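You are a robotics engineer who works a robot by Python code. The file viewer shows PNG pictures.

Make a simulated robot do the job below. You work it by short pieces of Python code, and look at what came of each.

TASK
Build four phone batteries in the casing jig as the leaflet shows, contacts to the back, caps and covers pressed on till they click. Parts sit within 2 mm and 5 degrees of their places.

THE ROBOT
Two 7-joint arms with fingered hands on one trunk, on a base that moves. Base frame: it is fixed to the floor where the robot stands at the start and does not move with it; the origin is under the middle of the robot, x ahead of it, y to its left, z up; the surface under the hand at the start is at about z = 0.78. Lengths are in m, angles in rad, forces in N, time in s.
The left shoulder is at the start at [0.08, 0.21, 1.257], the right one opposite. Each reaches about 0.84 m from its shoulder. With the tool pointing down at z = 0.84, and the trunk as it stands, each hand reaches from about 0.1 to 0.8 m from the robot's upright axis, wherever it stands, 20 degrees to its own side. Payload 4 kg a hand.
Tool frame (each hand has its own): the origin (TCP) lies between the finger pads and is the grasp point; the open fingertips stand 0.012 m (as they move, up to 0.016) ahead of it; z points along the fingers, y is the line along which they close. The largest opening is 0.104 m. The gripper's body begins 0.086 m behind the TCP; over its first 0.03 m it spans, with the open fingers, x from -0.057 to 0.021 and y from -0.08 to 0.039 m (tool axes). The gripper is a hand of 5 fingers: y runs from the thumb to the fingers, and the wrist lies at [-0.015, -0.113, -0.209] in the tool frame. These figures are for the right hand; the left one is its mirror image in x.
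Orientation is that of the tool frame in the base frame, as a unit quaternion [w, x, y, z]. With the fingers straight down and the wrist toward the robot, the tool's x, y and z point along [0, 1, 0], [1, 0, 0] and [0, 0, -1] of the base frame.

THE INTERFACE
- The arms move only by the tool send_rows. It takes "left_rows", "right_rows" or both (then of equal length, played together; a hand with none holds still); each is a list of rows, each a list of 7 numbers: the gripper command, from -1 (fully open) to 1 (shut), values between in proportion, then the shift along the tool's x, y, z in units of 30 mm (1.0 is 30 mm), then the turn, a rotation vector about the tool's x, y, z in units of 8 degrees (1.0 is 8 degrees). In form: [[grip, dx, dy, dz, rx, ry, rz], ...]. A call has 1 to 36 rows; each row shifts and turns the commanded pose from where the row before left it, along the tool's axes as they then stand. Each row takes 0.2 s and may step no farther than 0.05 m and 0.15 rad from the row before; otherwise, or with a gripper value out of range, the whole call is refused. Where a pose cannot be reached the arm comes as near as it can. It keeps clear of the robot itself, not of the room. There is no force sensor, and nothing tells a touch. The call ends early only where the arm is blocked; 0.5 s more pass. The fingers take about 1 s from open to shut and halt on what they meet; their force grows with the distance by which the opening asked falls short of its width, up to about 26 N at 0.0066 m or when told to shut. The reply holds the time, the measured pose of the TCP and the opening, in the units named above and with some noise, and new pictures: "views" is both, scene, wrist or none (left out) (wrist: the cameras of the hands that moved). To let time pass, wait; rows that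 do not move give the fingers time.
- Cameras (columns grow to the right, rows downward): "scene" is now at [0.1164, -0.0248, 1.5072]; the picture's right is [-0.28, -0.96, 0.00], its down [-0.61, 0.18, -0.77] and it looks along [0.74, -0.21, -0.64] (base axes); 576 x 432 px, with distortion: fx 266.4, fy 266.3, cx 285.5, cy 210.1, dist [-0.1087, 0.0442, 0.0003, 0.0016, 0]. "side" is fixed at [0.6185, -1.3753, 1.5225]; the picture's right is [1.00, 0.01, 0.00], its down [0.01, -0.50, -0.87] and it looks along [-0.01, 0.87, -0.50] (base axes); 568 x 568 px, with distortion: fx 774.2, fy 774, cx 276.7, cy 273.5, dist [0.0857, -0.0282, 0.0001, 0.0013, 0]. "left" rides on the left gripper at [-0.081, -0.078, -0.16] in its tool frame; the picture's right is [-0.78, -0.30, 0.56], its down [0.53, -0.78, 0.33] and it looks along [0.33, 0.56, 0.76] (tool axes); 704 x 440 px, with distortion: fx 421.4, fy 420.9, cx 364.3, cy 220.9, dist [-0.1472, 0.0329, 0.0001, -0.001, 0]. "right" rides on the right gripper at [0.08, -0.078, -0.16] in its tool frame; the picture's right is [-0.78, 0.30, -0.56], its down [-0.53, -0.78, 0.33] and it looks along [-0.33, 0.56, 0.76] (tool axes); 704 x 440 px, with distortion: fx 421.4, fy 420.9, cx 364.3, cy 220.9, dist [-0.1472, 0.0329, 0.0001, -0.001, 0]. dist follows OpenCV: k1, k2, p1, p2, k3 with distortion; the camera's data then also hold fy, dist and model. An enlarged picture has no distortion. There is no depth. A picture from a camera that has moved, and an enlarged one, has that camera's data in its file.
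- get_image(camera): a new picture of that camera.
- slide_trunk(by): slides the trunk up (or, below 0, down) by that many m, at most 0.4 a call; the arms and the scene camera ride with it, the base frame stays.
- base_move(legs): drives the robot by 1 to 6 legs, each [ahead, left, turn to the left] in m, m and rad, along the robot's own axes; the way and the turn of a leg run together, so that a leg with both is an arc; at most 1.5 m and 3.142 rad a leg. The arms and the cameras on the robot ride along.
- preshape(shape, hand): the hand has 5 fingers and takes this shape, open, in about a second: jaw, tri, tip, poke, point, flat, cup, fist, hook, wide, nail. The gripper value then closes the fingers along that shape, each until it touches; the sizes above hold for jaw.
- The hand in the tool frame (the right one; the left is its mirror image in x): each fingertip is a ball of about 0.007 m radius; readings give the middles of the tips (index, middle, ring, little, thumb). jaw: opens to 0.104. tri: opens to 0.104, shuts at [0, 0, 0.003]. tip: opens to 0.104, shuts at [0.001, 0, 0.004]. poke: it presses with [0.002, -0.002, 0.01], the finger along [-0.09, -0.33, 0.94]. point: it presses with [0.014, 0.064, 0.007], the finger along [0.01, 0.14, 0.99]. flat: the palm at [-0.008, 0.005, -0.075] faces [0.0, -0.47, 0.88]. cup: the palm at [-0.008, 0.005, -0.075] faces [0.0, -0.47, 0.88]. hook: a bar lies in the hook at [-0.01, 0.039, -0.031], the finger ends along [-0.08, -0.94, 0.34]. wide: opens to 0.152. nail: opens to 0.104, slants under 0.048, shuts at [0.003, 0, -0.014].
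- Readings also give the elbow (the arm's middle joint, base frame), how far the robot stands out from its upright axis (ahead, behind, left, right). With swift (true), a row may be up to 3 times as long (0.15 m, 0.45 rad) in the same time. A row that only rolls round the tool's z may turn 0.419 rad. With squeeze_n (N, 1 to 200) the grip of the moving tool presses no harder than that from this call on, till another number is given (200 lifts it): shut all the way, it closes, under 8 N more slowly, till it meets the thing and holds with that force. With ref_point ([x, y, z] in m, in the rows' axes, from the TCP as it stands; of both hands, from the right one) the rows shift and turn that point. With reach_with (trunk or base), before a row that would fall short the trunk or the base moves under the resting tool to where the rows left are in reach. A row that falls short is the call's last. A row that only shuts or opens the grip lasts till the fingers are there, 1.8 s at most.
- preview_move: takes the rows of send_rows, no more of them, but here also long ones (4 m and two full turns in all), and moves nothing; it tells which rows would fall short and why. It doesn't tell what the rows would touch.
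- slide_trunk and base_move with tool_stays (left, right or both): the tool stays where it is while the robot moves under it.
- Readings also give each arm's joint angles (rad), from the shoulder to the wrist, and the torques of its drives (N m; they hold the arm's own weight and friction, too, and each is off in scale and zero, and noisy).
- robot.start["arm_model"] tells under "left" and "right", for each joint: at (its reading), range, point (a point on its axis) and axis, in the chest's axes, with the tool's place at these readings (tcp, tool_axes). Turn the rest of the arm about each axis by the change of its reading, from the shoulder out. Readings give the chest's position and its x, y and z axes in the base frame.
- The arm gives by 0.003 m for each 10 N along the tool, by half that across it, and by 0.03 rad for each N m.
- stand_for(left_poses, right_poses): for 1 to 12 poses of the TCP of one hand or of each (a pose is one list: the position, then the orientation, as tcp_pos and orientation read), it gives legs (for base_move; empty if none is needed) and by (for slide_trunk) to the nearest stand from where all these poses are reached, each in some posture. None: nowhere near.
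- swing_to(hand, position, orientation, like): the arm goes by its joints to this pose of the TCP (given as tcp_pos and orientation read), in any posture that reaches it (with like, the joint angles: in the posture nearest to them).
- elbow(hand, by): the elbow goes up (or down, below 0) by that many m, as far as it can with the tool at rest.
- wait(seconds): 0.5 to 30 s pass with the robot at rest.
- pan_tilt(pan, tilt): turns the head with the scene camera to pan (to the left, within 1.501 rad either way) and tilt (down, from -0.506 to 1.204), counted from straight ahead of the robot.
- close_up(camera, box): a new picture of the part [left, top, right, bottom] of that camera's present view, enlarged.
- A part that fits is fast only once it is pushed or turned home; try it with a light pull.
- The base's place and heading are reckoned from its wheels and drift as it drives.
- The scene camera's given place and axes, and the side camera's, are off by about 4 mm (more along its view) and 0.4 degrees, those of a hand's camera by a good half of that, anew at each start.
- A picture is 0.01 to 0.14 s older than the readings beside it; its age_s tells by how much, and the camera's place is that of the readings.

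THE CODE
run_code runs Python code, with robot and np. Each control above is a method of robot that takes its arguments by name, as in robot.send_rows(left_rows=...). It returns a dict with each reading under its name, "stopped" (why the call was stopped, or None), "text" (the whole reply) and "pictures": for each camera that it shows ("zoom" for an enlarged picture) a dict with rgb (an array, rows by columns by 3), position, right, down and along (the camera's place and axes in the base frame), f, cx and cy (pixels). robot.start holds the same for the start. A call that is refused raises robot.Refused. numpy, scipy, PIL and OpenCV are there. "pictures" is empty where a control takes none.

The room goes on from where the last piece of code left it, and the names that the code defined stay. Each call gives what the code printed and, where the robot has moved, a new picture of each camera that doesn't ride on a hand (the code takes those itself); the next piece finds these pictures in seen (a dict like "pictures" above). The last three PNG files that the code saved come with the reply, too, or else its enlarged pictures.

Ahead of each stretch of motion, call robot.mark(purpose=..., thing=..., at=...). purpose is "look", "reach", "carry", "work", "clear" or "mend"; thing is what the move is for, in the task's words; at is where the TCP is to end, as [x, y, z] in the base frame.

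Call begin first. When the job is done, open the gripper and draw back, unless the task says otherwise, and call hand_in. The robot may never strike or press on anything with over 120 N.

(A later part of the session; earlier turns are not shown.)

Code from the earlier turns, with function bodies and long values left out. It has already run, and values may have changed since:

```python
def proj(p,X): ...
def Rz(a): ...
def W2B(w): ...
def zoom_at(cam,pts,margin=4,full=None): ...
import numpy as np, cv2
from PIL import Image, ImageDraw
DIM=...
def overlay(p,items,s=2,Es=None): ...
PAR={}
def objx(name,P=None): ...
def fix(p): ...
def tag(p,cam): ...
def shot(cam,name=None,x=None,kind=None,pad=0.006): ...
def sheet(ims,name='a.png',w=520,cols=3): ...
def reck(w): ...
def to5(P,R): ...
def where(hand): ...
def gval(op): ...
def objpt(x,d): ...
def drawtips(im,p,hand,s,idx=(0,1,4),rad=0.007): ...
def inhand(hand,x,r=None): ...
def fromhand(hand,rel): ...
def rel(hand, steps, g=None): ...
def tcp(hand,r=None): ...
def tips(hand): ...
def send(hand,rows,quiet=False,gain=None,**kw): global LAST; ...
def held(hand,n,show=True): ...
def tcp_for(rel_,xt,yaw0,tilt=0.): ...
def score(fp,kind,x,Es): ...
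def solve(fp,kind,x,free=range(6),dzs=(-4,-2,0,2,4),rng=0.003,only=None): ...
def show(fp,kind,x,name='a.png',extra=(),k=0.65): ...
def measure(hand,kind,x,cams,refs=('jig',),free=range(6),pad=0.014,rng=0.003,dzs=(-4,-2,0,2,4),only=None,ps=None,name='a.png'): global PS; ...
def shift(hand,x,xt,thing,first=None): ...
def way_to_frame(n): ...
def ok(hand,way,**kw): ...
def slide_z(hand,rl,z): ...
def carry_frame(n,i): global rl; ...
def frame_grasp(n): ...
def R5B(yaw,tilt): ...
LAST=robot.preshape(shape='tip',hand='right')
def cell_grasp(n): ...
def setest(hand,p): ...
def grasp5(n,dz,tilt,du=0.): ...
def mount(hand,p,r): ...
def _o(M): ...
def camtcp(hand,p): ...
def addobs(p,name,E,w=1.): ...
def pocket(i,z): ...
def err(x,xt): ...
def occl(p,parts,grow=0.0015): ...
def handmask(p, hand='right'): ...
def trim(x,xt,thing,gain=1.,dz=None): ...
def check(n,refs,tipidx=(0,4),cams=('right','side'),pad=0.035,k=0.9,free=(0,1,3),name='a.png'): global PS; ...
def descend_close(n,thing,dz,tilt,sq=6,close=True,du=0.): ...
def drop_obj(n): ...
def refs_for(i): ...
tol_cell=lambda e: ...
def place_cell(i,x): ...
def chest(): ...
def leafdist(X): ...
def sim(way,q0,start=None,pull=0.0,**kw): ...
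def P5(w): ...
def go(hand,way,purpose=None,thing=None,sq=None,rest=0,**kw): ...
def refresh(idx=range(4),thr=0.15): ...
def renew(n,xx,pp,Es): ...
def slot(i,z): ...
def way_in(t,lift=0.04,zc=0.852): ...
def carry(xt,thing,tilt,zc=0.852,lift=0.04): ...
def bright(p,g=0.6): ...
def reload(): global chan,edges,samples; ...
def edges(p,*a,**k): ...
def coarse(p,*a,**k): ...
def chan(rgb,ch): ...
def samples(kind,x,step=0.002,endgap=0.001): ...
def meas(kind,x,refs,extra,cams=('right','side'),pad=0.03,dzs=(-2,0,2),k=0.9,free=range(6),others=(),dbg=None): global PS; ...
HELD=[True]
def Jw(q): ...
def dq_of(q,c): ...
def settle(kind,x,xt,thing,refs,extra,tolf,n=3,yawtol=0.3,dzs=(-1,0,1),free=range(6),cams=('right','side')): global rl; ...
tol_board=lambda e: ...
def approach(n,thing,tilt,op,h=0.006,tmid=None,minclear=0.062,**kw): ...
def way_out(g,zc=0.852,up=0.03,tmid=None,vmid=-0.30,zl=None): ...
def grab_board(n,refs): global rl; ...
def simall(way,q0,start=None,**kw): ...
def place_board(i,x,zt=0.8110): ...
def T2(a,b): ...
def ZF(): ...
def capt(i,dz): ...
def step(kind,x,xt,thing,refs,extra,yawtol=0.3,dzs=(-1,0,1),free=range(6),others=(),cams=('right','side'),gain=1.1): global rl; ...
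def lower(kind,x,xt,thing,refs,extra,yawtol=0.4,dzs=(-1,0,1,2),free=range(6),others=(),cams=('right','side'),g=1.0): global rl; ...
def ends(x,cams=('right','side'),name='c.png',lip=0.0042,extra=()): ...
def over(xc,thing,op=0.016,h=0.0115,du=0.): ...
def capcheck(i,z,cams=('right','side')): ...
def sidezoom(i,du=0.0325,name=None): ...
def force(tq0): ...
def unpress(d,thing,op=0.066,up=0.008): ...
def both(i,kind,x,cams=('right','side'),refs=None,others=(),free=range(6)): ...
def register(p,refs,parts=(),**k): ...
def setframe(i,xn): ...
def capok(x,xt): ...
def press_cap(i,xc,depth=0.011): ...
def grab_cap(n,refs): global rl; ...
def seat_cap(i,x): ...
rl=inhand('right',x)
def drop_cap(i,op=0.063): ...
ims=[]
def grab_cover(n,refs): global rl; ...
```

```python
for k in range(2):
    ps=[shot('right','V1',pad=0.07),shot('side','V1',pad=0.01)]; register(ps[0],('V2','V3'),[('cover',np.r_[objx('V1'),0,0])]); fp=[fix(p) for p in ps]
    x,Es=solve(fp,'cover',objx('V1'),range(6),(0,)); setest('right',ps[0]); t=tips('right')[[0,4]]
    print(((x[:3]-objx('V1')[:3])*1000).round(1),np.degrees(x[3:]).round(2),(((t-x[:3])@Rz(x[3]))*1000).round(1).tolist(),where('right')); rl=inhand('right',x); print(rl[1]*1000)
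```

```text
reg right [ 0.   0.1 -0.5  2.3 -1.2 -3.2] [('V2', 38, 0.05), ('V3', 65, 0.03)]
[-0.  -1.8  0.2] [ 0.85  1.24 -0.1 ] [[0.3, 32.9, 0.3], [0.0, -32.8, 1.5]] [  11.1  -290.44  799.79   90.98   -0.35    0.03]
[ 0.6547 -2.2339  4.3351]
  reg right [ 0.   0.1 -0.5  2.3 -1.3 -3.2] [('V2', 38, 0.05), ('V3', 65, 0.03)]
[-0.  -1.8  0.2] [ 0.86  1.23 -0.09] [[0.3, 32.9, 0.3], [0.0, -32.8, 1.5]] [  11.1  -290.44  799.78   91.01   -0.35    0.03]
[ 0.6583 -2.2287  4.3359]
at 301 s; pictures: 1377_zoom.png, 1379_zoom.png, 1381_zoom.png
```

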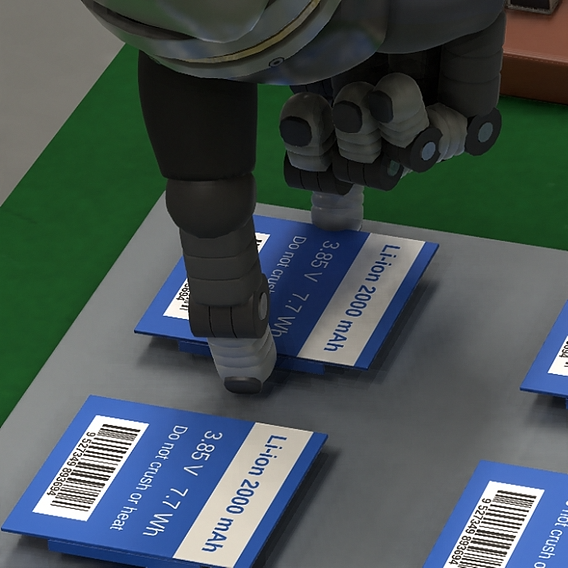

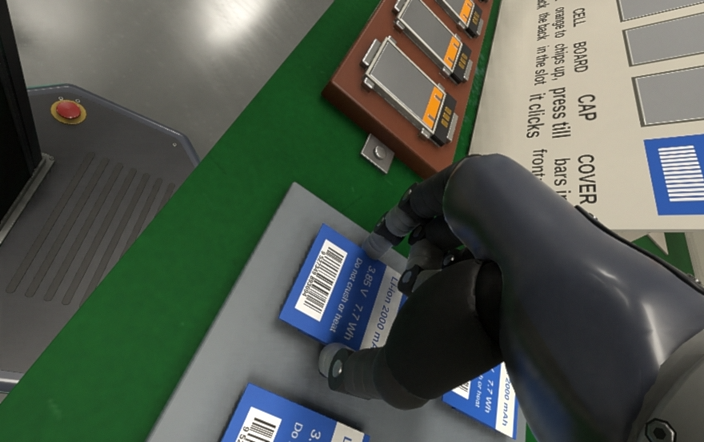

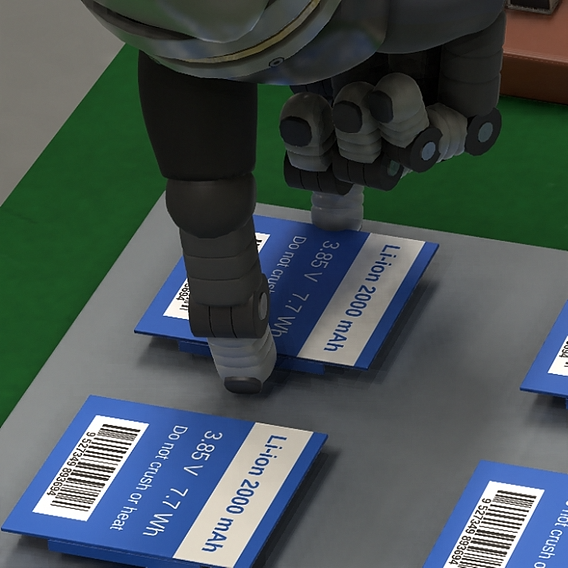

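```python
def covt(i,dz,du=-0.0002):
    n=objx('N%d'%i); q=objpt(n,[-DIM['fL']/2+DIM['vL']/2+du,0,0]); return np.r_[q[:2],n[2]+dz,n[3]]
robot.mark(purpose='carry',thing='cover',at=reck(tcp_for(rl,covt(0,0.003),90,0)[:3]))
send('right',rel('right',[(0,0,0.002),(0,0,0.004)]))
ps=[shot('right','V1',pad=0.07),shot('side','V1',pad=0.01)]; x=fromhand('right',rl); register(ps[0],('V2','V3'),[('cover',x)]); fp=[fix(p) for p in ps]
setest('right',ps[0]); x,Es=solve(fp,'cover',fromhand('right',rl),range(6),(-2,0,2)); t=tips('right')[[0,4]]
print(((x[:3]-objx('V1')[:3])*1000).round(1),np.degrees(x[3:]).round(2),(((t-x[:3])@Rz(x[3]))*1000).round(1).tolist(),where('right')); rl=inhand('right',x); print(rl[1]*1000,LAST['right_gripper_width'])
overlay(fp[1],[('cover',x)],2).save('b.png')
```

```text
right 2 rows t=302.2 [  11.12 -290.54  805.51   90.96   -0.39    0.04] dev [ 0.  -0.2 -0.7] [ 0.  -0.1  0.2] open 0.0427 elb [-0.27 -0.34  1.  ] q [ 0.42 -0.48  0.04  2.03  0.65 -1.69 -1.77]
  reg right [-0.3  0.2 -0.5  2.  -2.1 -3. ] [('V2', 39, 0.05), ('V3', 69, 0.04)]
[-1.  -6.1  2.6] [ 2.22  7.9  -3.9 ] [[1.2, 31.7, 2.8], [0.2, -24.7, 4.7]] [  10.7  -290.41  804.95   91.01   -0.38    0.05]
[ 1.265  -6.5977  7.1502] 0.0427
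at 302 s; pictures: scene, side, b.png
```

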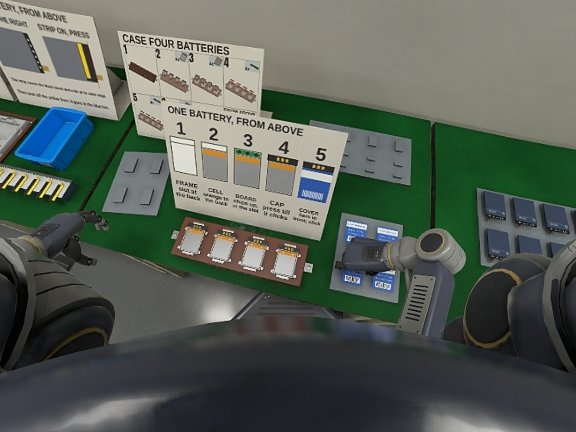

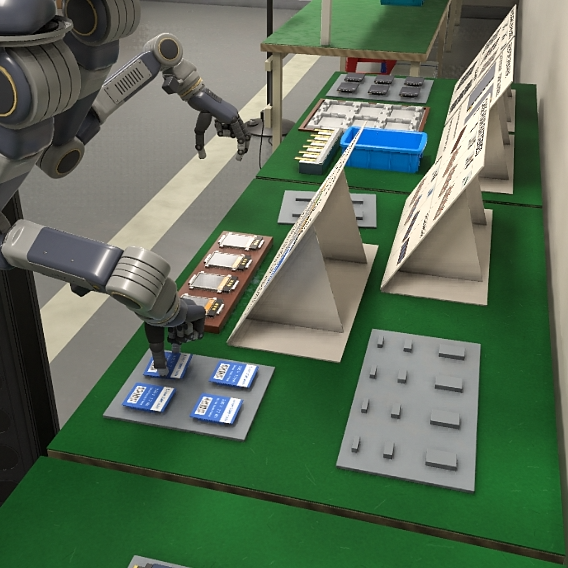

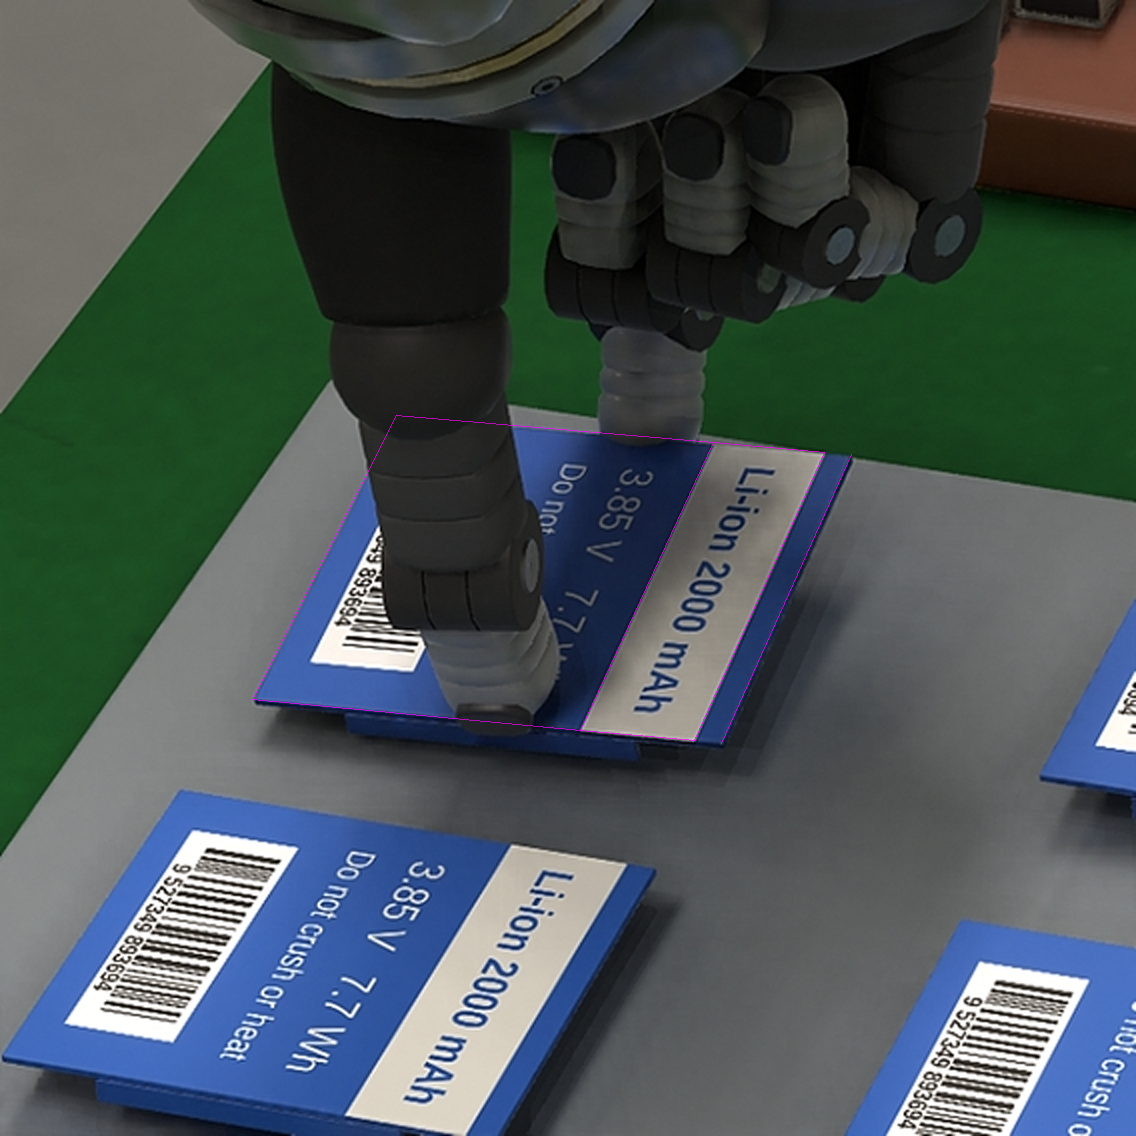

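```python
w=to5(*tcp('right')); robot.mark(purpose='mend',thing='cover',at=reck(w[:3]+[0,0,0.002])); HELD[0]=False
send('right',rel('right',[(0,-0.001,0.002)],g=gval(0.070))+rel('right',[(0,0,0)],g=gval(0.070)))
def refit(n,refs,x0=None,rng=0.006):
    ps=[shot('right',n,pad=0.07),shot('side',n,pad=0.012)]; x0=np.r_[objx(n),0,0] if x0 is None else x0; register(ps[0],refs,[('cover',x0)]); fp=[fix(p) for p in ps]
    setest('right',ps[0]); x,Es=solve(fp,'cover',x0,range(6),(-1,0,1),rng=rng); t=tips('right')[[0,4]]
    print(((x[:3]-objx(n)[:3])*1000).round(1),np.degrees(x[3:]).round(2),(((t-x[:3])@Rz(x[3]))*1000).round(1).tolist(),where('right'),LAST['right_gripper_width'])
    drawtips(overlay(fp[1],[('cover',x)],2),fp[1],'right',2,idx=(0,4)).save('b.png'); return x
x0=np.r_[objx('V1'),0,0]; x0[1]-=0.006
x=refit('V1',('V2','V3'),x0)
```

```text
right 2 rows t=303.1 [  10.89 -291.32  807.17   90.96   -0.41    0.05] dev [0.5 0.2 0.6] [ 0.  -0.1  0.2] open 0.0601 elb [-0.26 -0.34  1.  ] q [ 0.42 -0.47  0.04  2.04  0.65 -1.7  -1.76]
  reg right [ 0.4  0.3 -1.   1.3 -0.7 -3.2] [('V2', 41, 0.04), ('V3', 68, 0.03)]
[ 0.2 -6.8 -0. ] [ 2.32 -0.03 -0.16] [[1.0, 43.9, 7.4], [-0.4, -32.8, 8.6]] [  11.39 -290.81  807.08   91.     -0.42    0.05] 0.0601
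at 303 s; pictures: scene, side, b.png
```

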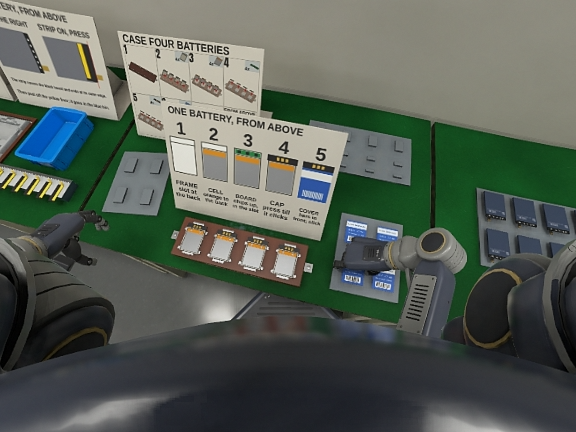

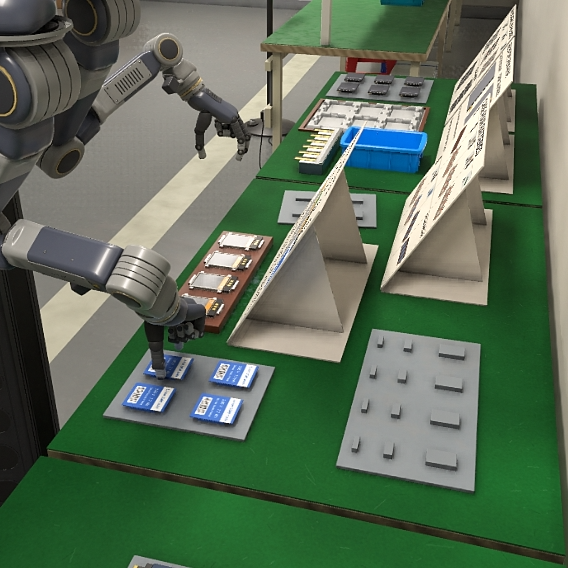

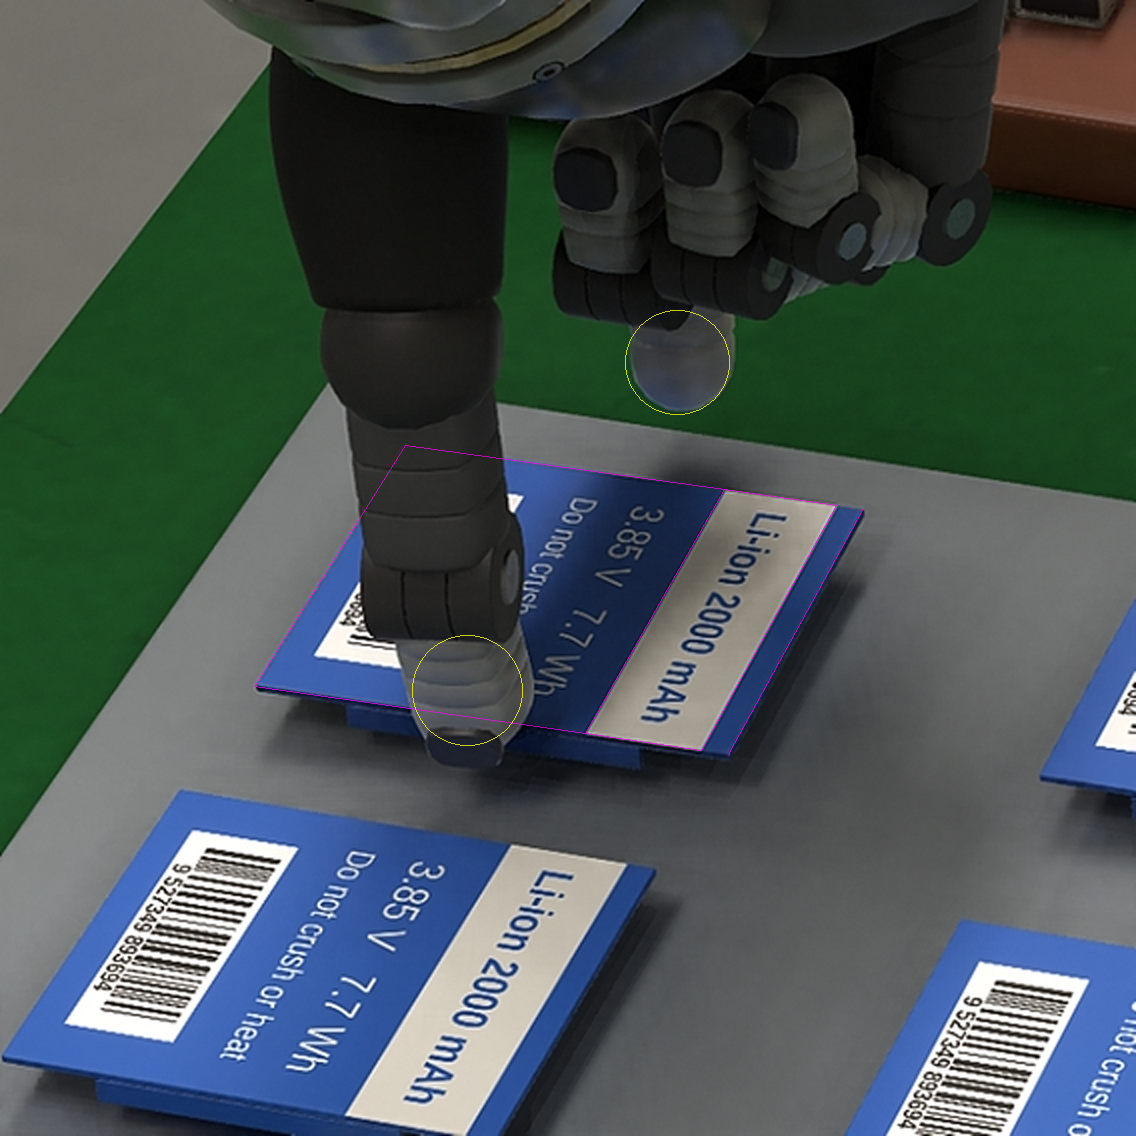

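```python
def setobj(n,x):
    for j in (0,1,3): PAR[('O',n,j)]=x[j]
setobj('V1',x); print(objx('V1'))
g=grasp5('V1',-0.0013,0); w=to5(*tcp('right')); d=(g-w)[:4]; print(d)
robot.mark(purpose='mend',thing='cover',at=reck(g[:3]))
send('right',rel('right',[(d[0]*.7,d[1]*.8,0,d[3]),(d[0]*.3,d[1]*.2,d[2]*.35),(0,0,d[2]*.45),(0,0,d[2]*.2),(0,0,0)],g=gval(0.064)))
x=refit('V1',('V2','V3'),rng=0.002)
```

```text
[ 0.0108 -0.2977  0.7952  0.0405]
[-0.0004 -0.0057 -0.0097  1.3218]
right 5 rows t=305.0 [  10.7  -296.89  797.77   92.36   -0.4     0.02] dev [-0.9 -0.9  0.9] [-0.1  0.1 -0.1] open 0.0627 elb [-0.26 -0.34  1.  ] q [ 0.42 -0.46  0.06  2.    0.65 -1.7  -1.82]
  reg right [ 0.1  0.8 -0.5  1.5 -0.9 -3.5] [('V2', 45, 0.04), ('V3', 54, 0.04)]
[ 0.   0.2 -0.1] [ 2.32 -0.02 -0.09] [[1.6, 39.7, -0.8], [-0.8, -38.4, 0.1]] [  10.48 -296.84  797.49   92.43   -0.4     0.  ] 0.0627
at 305 s; pictures: scene, side, b.png
```

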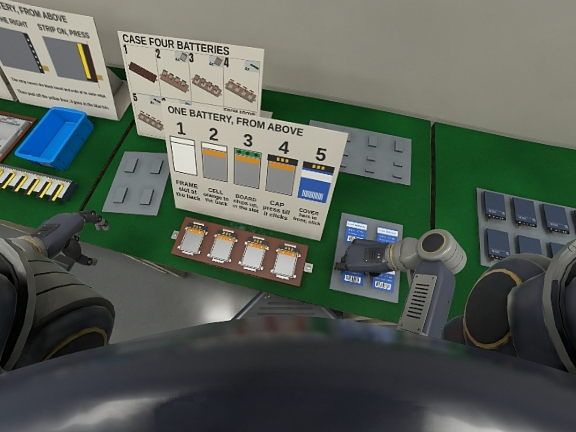

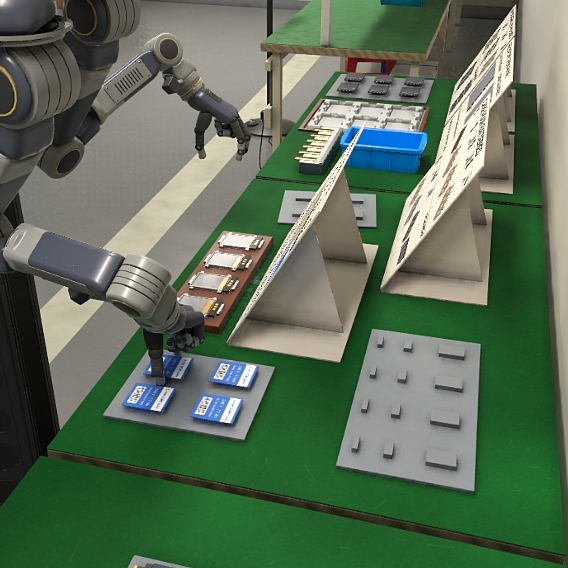

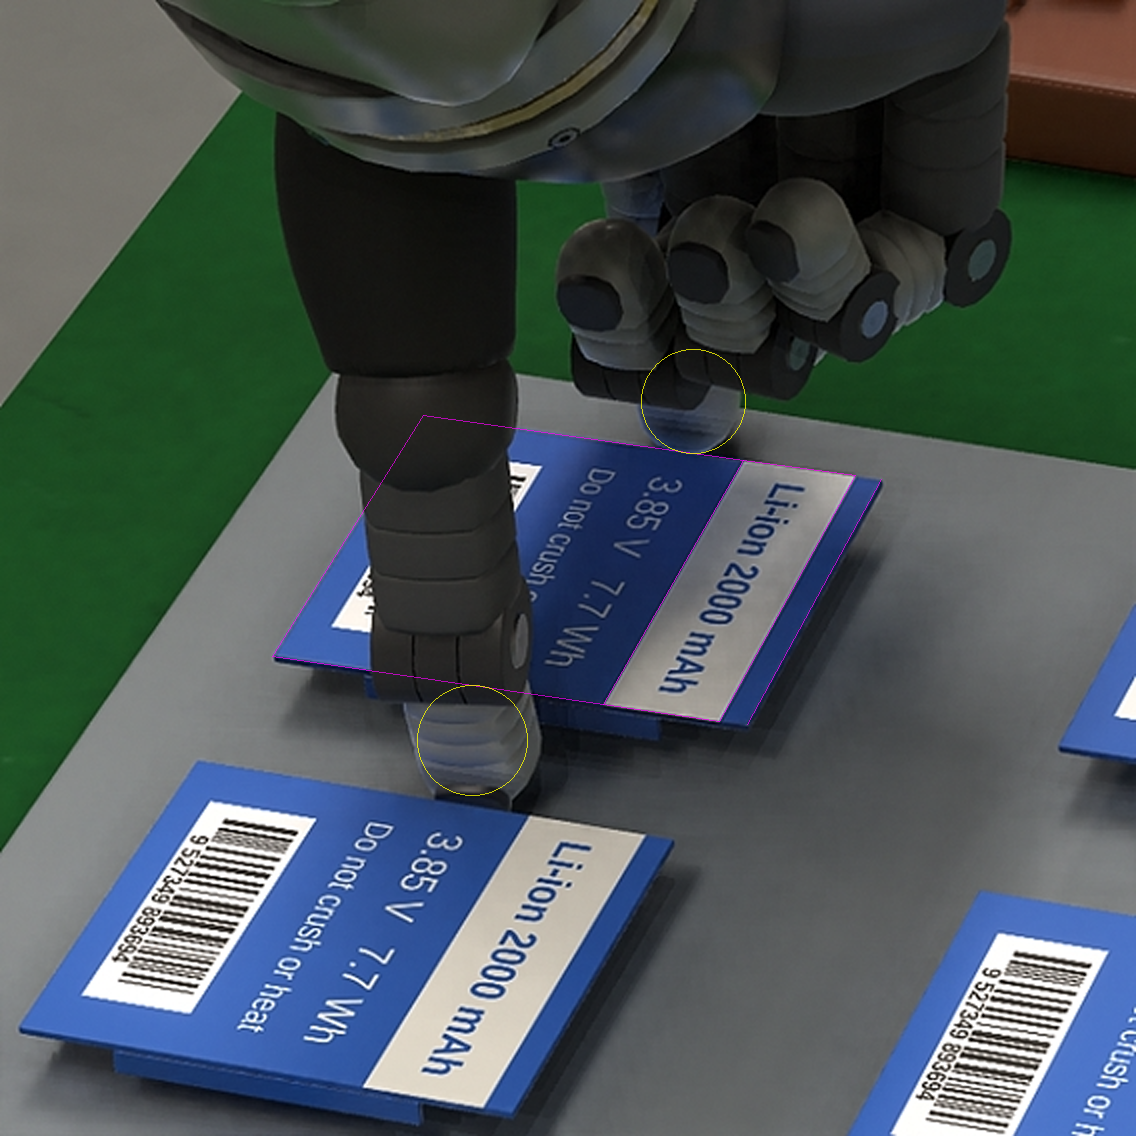

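```python
send('right',[[1.,0,0,0,0,0,0]],squeeze_n=6)
x=refit('V1',('V2','V3'),rng=0.003); rl=inhand('right',x); print(rl[1]*1000)
```

```text
right 1 rows t=305.7 [  10.35 -296.87  797.9    92.44   -0.35   -0.01] dev [-0.3 -0.1  1. ] [-0.   0.2 -0. ] open 0.0553 elb [-0.26 -0.34  1.  ] q [ 0.41 -0.46  0.06  2.    0.65 -1.7  -1.82]
  reg right [-0. -0.  0.  0. -0.  0.] [('V2', 48, 0.31), ('V3', 55, 0.07)]
[ 0.1  1.9 -0. ] [ 2.24  0.18 -0.1 ] [[-0.8, 34.8, -1.9], [-0.4, -35.1, -1.3]] [  10.36 -295.69  797.56   92.39   -0.35   -0.03] 0.0553
[-0.5072 -0.1274  2.3713]
at 306 s; pictures: scene, side, b.png
```

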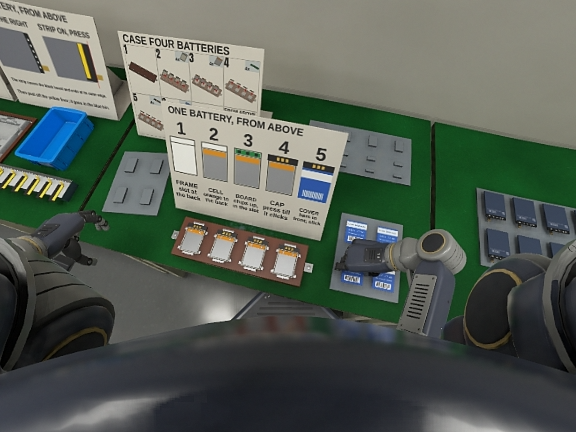

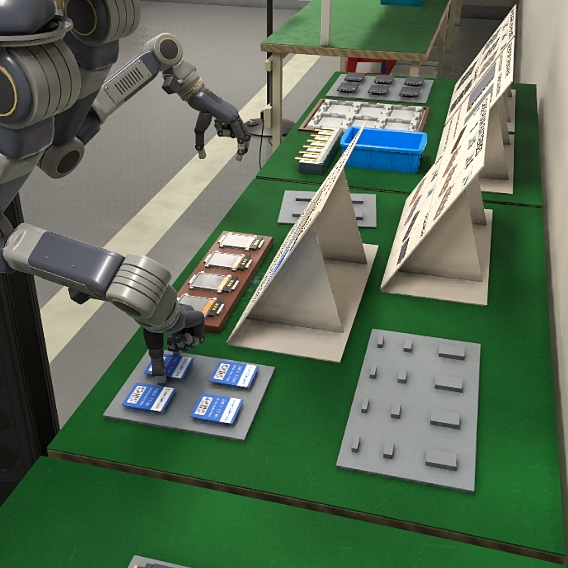

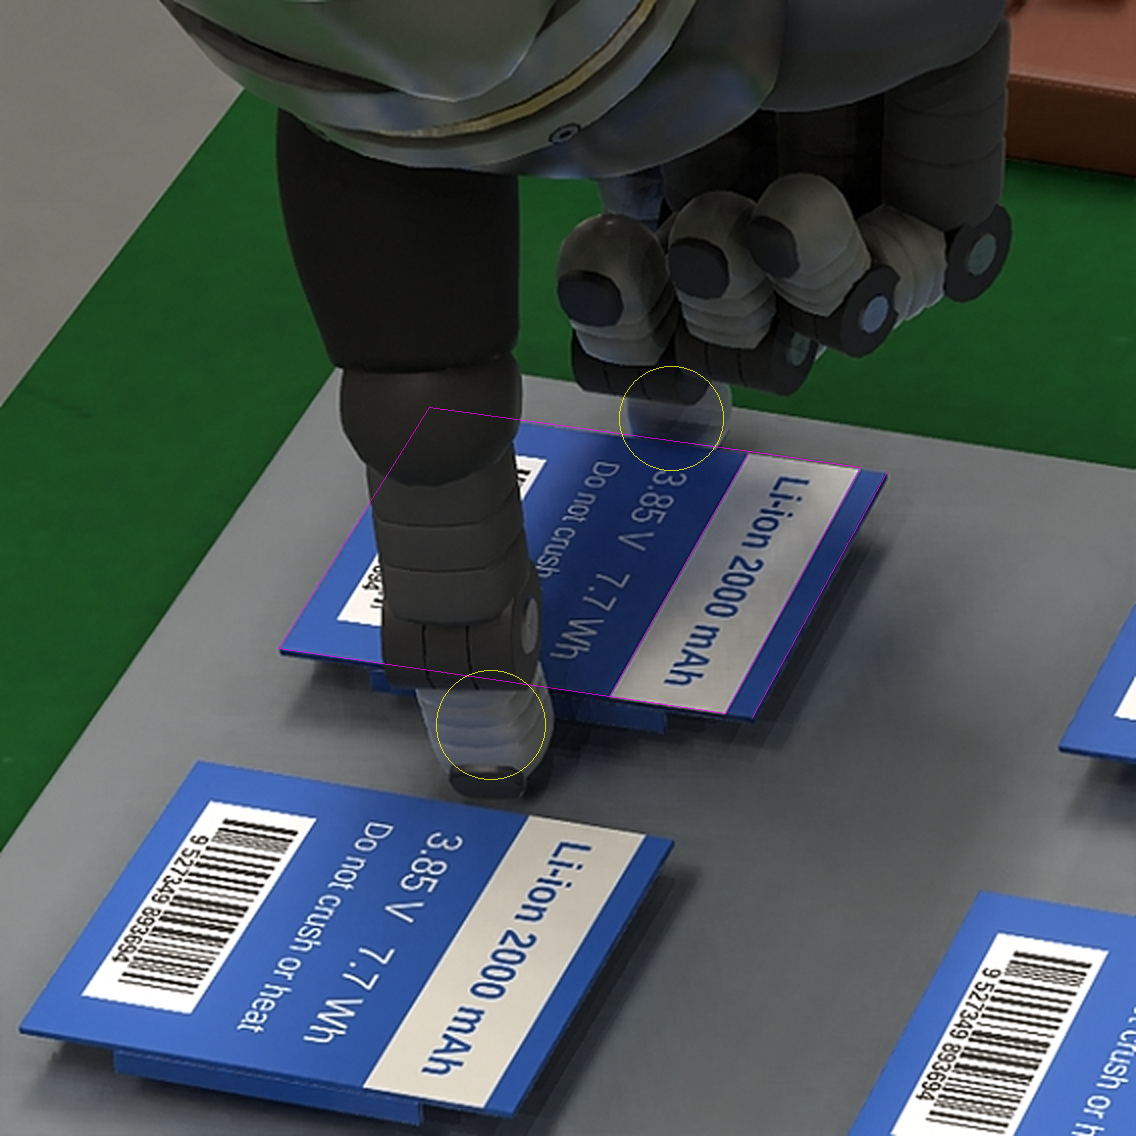

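```python
robot.mark(purpose='carry',thing='cover',at=reck(tcp_for(rl,covt(0,0.003),90,0)[:3]))
send('right',rel('right',[(0,0,0.0005)],g=1.)+[[1.,0,0,0,0,0,0]])
print(LAST['right_gripper_width'])
if LAST['right_gripper_width']<0.0535:
    send('right',rel('right',[(0,0,0.002),(0,0,0.004)]))
    x=refit('V1',('V2','V3'),fromhand('right',rl),rng=0.003); rl=inhand('right',x); print(rl[1]*1000)
```

```text
right 2 rows t=306.6 [  10.45 -296.22  798.28   92.34   -0.31    0.01] dev [ 0.2 -1.3  0.5] [0.1 0.1 0.2] open 0.0511 elb [-0.26 -0.34  1.  ] q [ 0.41 -0.46  0.06  2.    0.65 -1.7  -1.81]
0.0511
right 2 rows t=307.4 [  10.72 -296.57  804.13   92.38   -0.33    0.03] dev [ 0.7 -0.9 -0.4] [ 0.1 -0.  -0.1] open 0.0505 elb [-0.26 -0.34  1.  ] q [ 0.44 -0.46  0.05  2.02  0.65 -1.73 -1.81]
  reg right [ 0.7 -0.7  0.4  2.4 -0.7 -1.8] [('V2', 52, 0.05), ('V3', 61, 0.03)]
[0.7 1.1 5.6] [ 2.8  -0.13 -0.01] [[0.3, 31.4, -1.2], [-0.7, -32.8, -1.1]] [  11.06 -297.17  803.14   92.46   -0.36    0.01] 0.0505
[-0.4452  0.4685  2.3342]
at 307 s; pictures: scene, side, b.png
```

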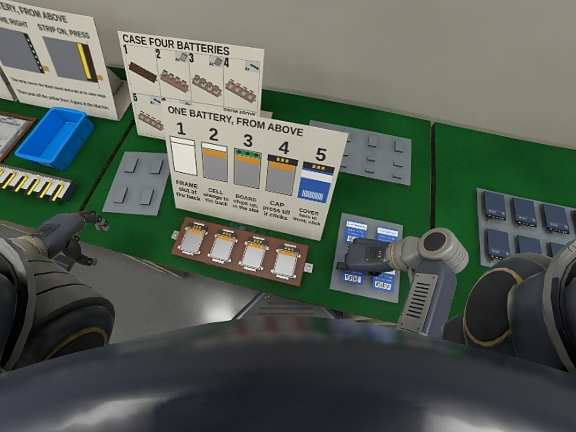

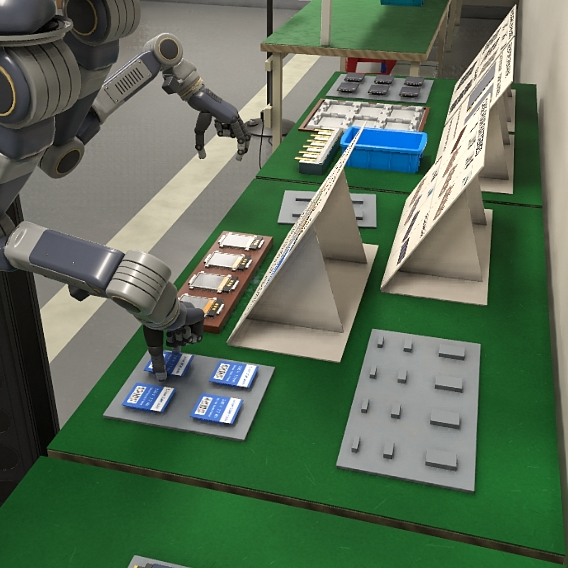

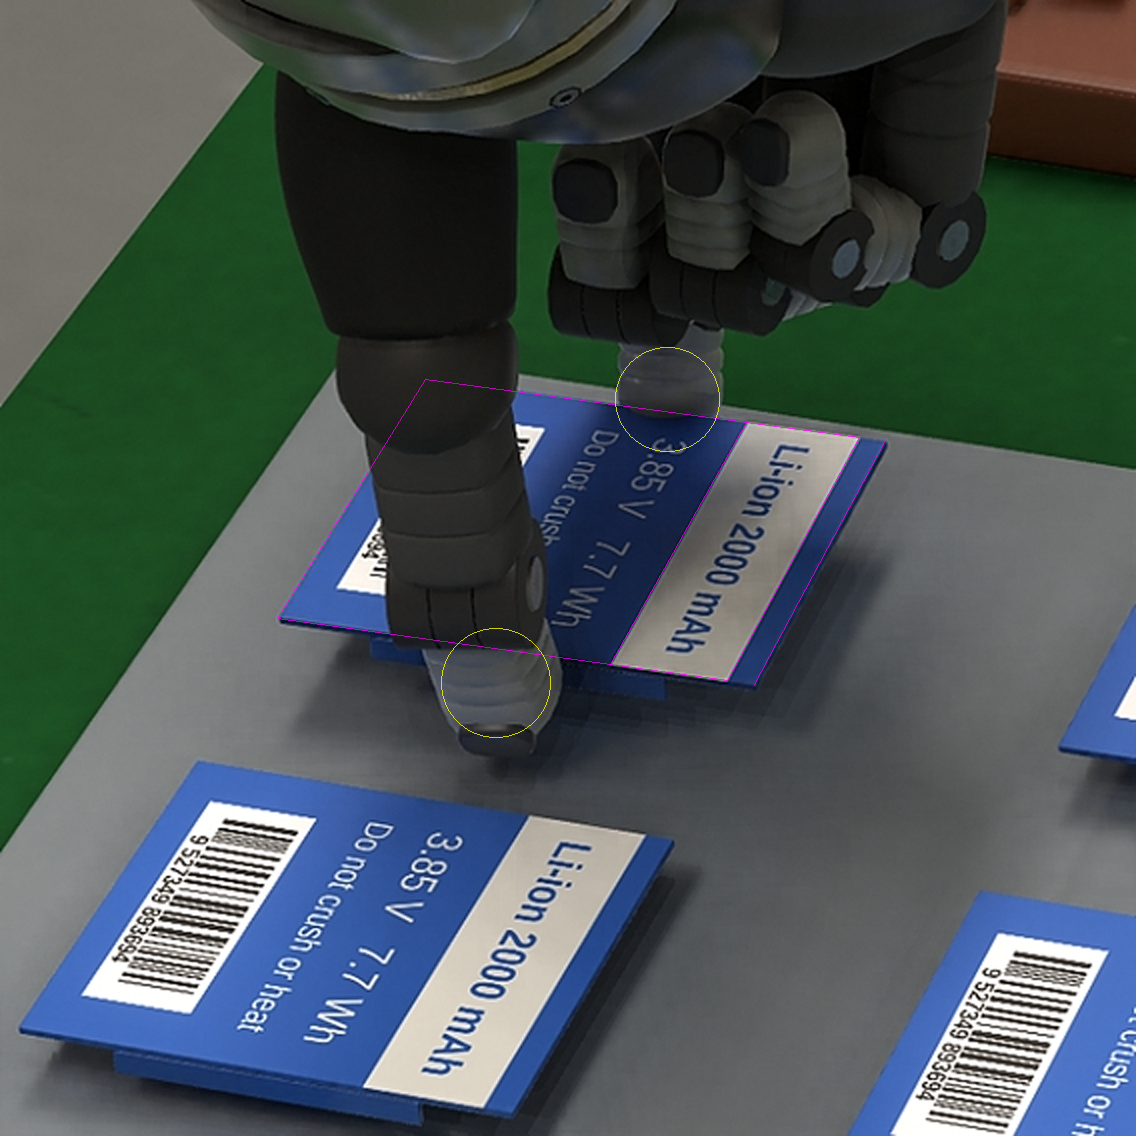

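```python
HELD[0]=True
carry(covt(0,0.0130),'cover',0,zc=0.846,lift=0.034); x=meas('cover',fromhand('right',rl),refs_for(0),('N0',),dzs=(-2,0,2),k=0.75); rl=inhand('right',x); err(x,covt(0,0.0130))
```

```text
sim (array([-0.39,  0.63, -1.09,  1.25,  0.51, -0.93,  0.07]), array([ 0.03, -0.28,  1.01]), np.float64(0.158))
right 17 rows t=311.7 [-12.21 128.4  815.86  89.8    0.09   0.12] dev [-0.1 -1.  -1.9] [ 0.4  0.3 -0. ] open 0.0505 elb [ 0.03 -0.28  1.  ] q [-0.41  0.61 -1.04  1.25  0.49 -0.95  0.05]
  reg right [ 0.4 -0.   0.1  0.3 -0.2 -1. ] [('N0', 24, 0.16), ('N1', 72, 0.04), ('jig', 56, 0.11)]
cover u v z [-10.6  128.78 814.14] yaw,tilts [-0.23 -0.6   0.87] [('right', 101, 0.05), ('side', 136, 0.04)]
  in hand [-0.4  0.3  2.2] tips z [812.7 813. ]
  off (u v z yaw) [ 1.12 -0.79 -0.71 -0.37]
at 312 s; pictures: scene, side, a.png
```

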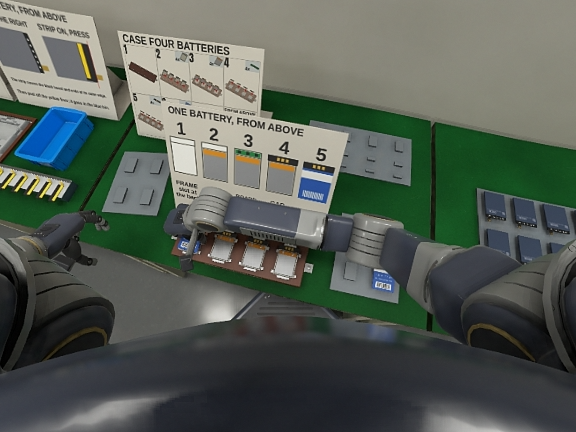

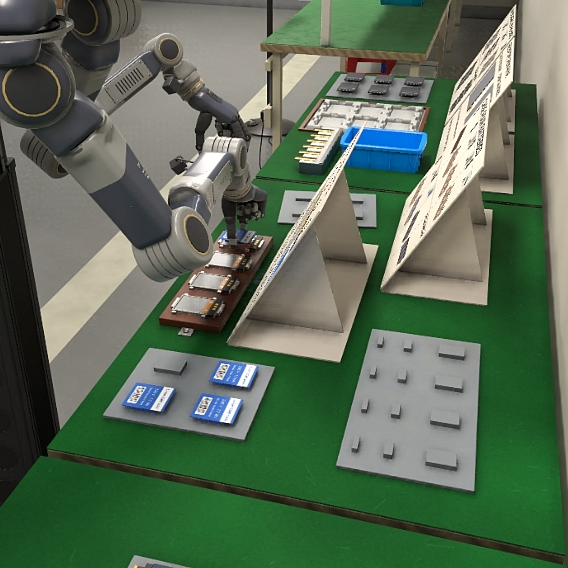

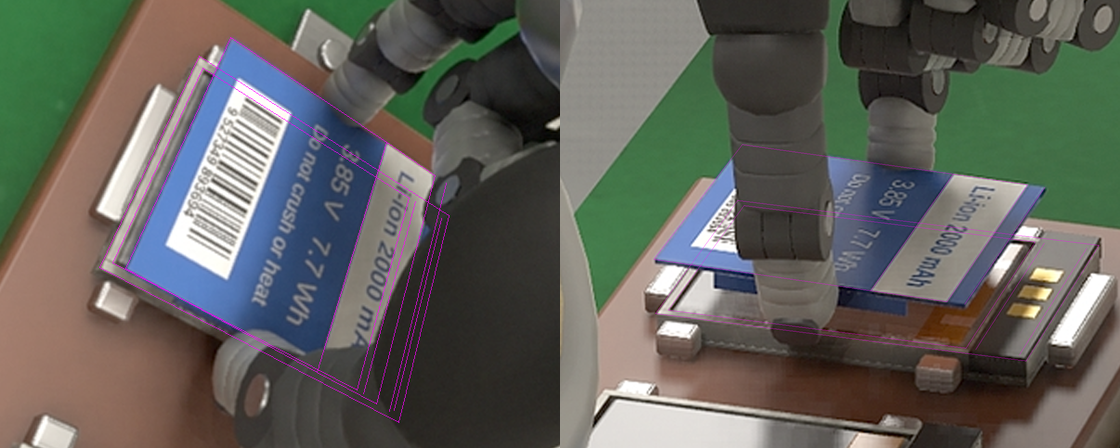

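```python
x=step('cover',x,covt(0,0.0058),'cover',refs_for(0),('N0',),yawtol=0.6)
```

```text
reg right [ 1.2  0.   0.3 -0.7  2.1  1.3] [('N0', 13, 0.19), ('N1', 64, 0.05), ('jig', 51, 0.07)]
cover u v z [-12.31 130.17 808.3 ] yaw,tilts [-0.24 -0.53  0.86] [('right', 102, 0.02), ('side', 135, 0.04)]
  in hand [-0.5  0.4  2.4] tips z [807.  807.4]
  off (u v z yaw) [-0.6   0.6   0.66 -0.38]
  tq [-0.2  9.5  2.6  5.5 -0.1  0.9  0.1]
at 312 s; pictures: scene, side, a.png
```

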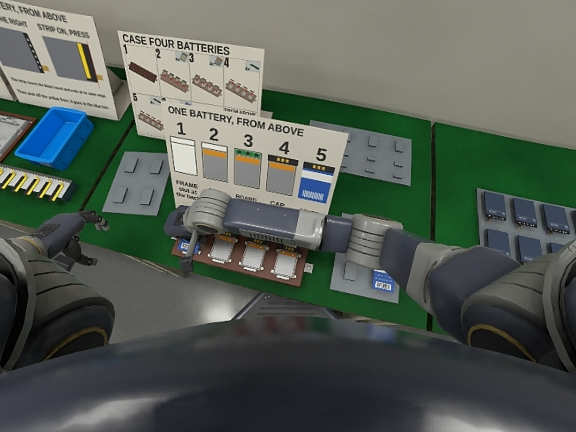

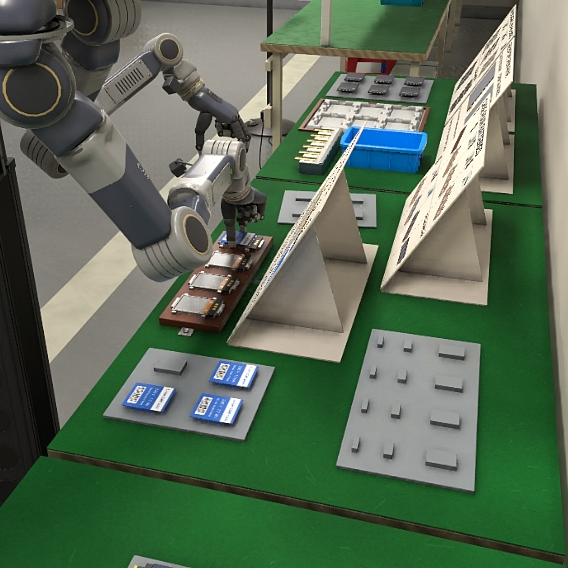

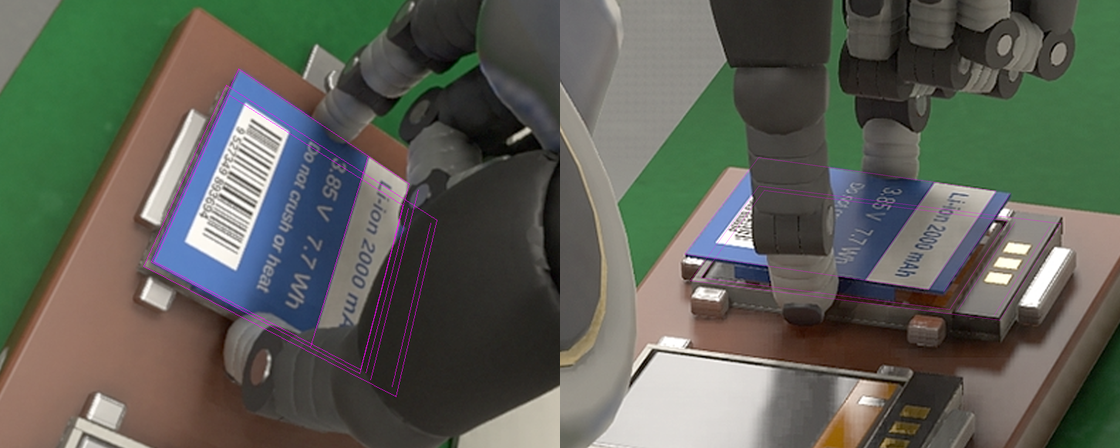

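```python
def covok(x,xt):
    e=np.r_[(x[:3]-xt[:3])*1000,np.degrees(x[3]-xt[3])]; return -1.0<e[0]<0.6 and abs(e[1])+0.35*abs(e[3])<0.6
xt=covt(0,0.0050); x=step('cover',x,xt,'cover',refs_for(0),('N0',),yawtol=0.6)
if covok(x,xt): x=lower('cover',x,covt(0,0.0032),'cover',refs_for(0),('N0',),yawtol=0.6,g=0.7)
```

```text
reg right [-0.1  0.2  0.2 -0.8  0.4  1.2] [('N1', 65, 0.05), ('jig', 44, 0.05)]
cover u v z [-11.98 130.08 806.93] yaw,tilts [-0.3  -0.44  1.03] [('right', 101, 0.05), ('side', 135, 0.07)]
  in hand [-0.7  0.5  2.8] tips z [806.1 806.5]
  off (u v z yaw) [-0.27  0.51  0.09 -0.44]
  tq [ 0.1 10.3  3.   5.4  0.   0.9  0. ]
at 313 s; pictures: scene, side, a.png
```

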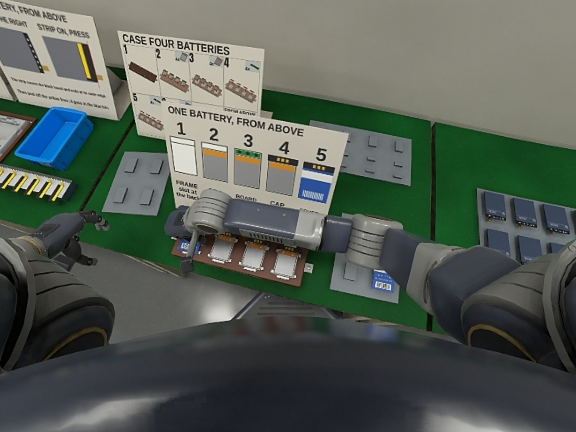

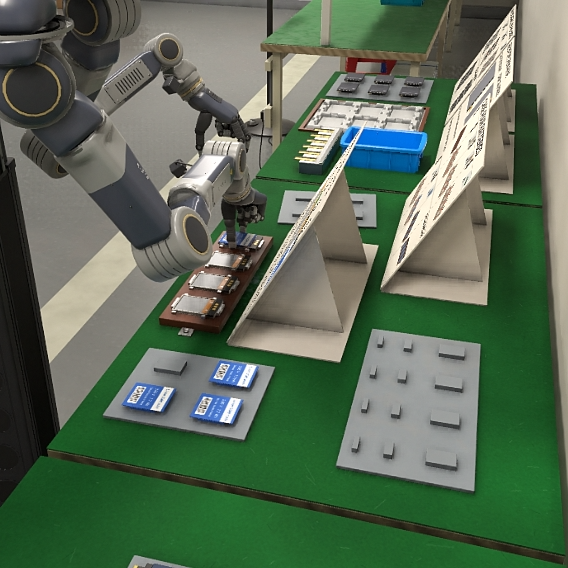

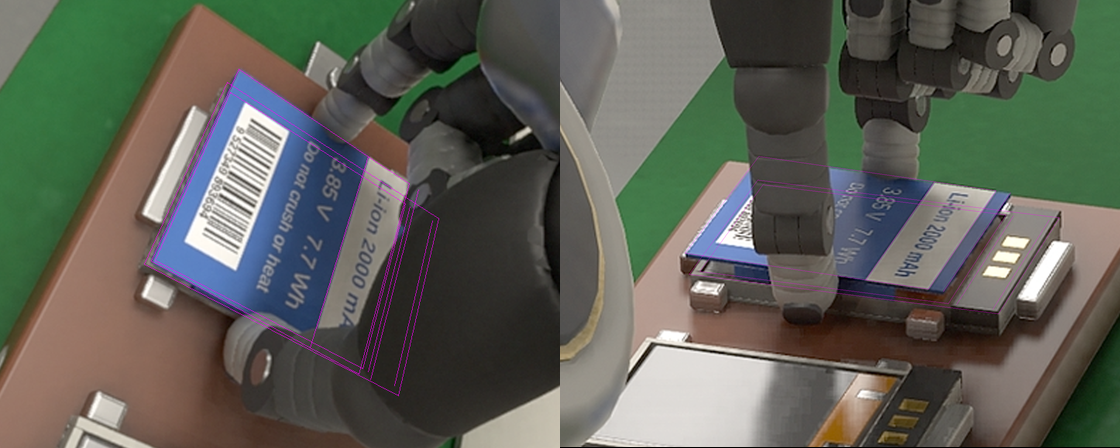

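```python
x=lower('cover',x,covt(0,0.0032),'cover',refs_for(0),('N0',),yawtol=0.6,g=1.0)
def covzoom(i,name=None,cam='side'):
    n=objx('N%d'%i); X=W2B(np.array([objpt(n,[a,b,c]) for a in(-.042,.042) for b in(-.03,-.015) for c in(-.006,.004)]))
    p=zoom_at(cam,X); p=p if 'cam' in p else tag(p,cam); c_=proj(fix(p),X); m=(c_.max(0)+c_.min(0))/2; h=np.ptp(c_,axis=0).max()*0.52
    return Image.fromarray(bright(p,0.7)['rgb']).crop((m[0]-h,m[1]-h*.35,m[0]+h,m[1]+h*.35)).resize((1200,420),Image.LANCZOS)
def stack(ims,name='c.png'):
    W_=max(i.size[0] for i in ims); o=Image.new('RGB',(W_,sum(i.size[1] for i in ims))); y=0
    for i in ims: o.paste(i,(0,y)); y+=i.size[1]
    o.save(name)
stack([covzoom(0)])
```

```text
reg right [-0.4 -0.2  0.6 -0.3  0.1  1.4] [('N1', 66, 0.05), ('jig', 40, 0.03)]
cover u v z [-11.54 129.58 805.39] yaw,tilts [-0.32 -0.28  0.92] [('right', 101, 0.06), ('side', 135, 0.04)]
  in hand [-0.7  0.4  2.7] tips z [804.5 804.9]
  off (u v z yaw) [ 0.18  0.    0.34 -0.46]
  tq [ 0.6  9.   2.6  4.8 -0.1  0.7 -0. ]
at 314 s; pictures: scene, side, a.png, c.png
```

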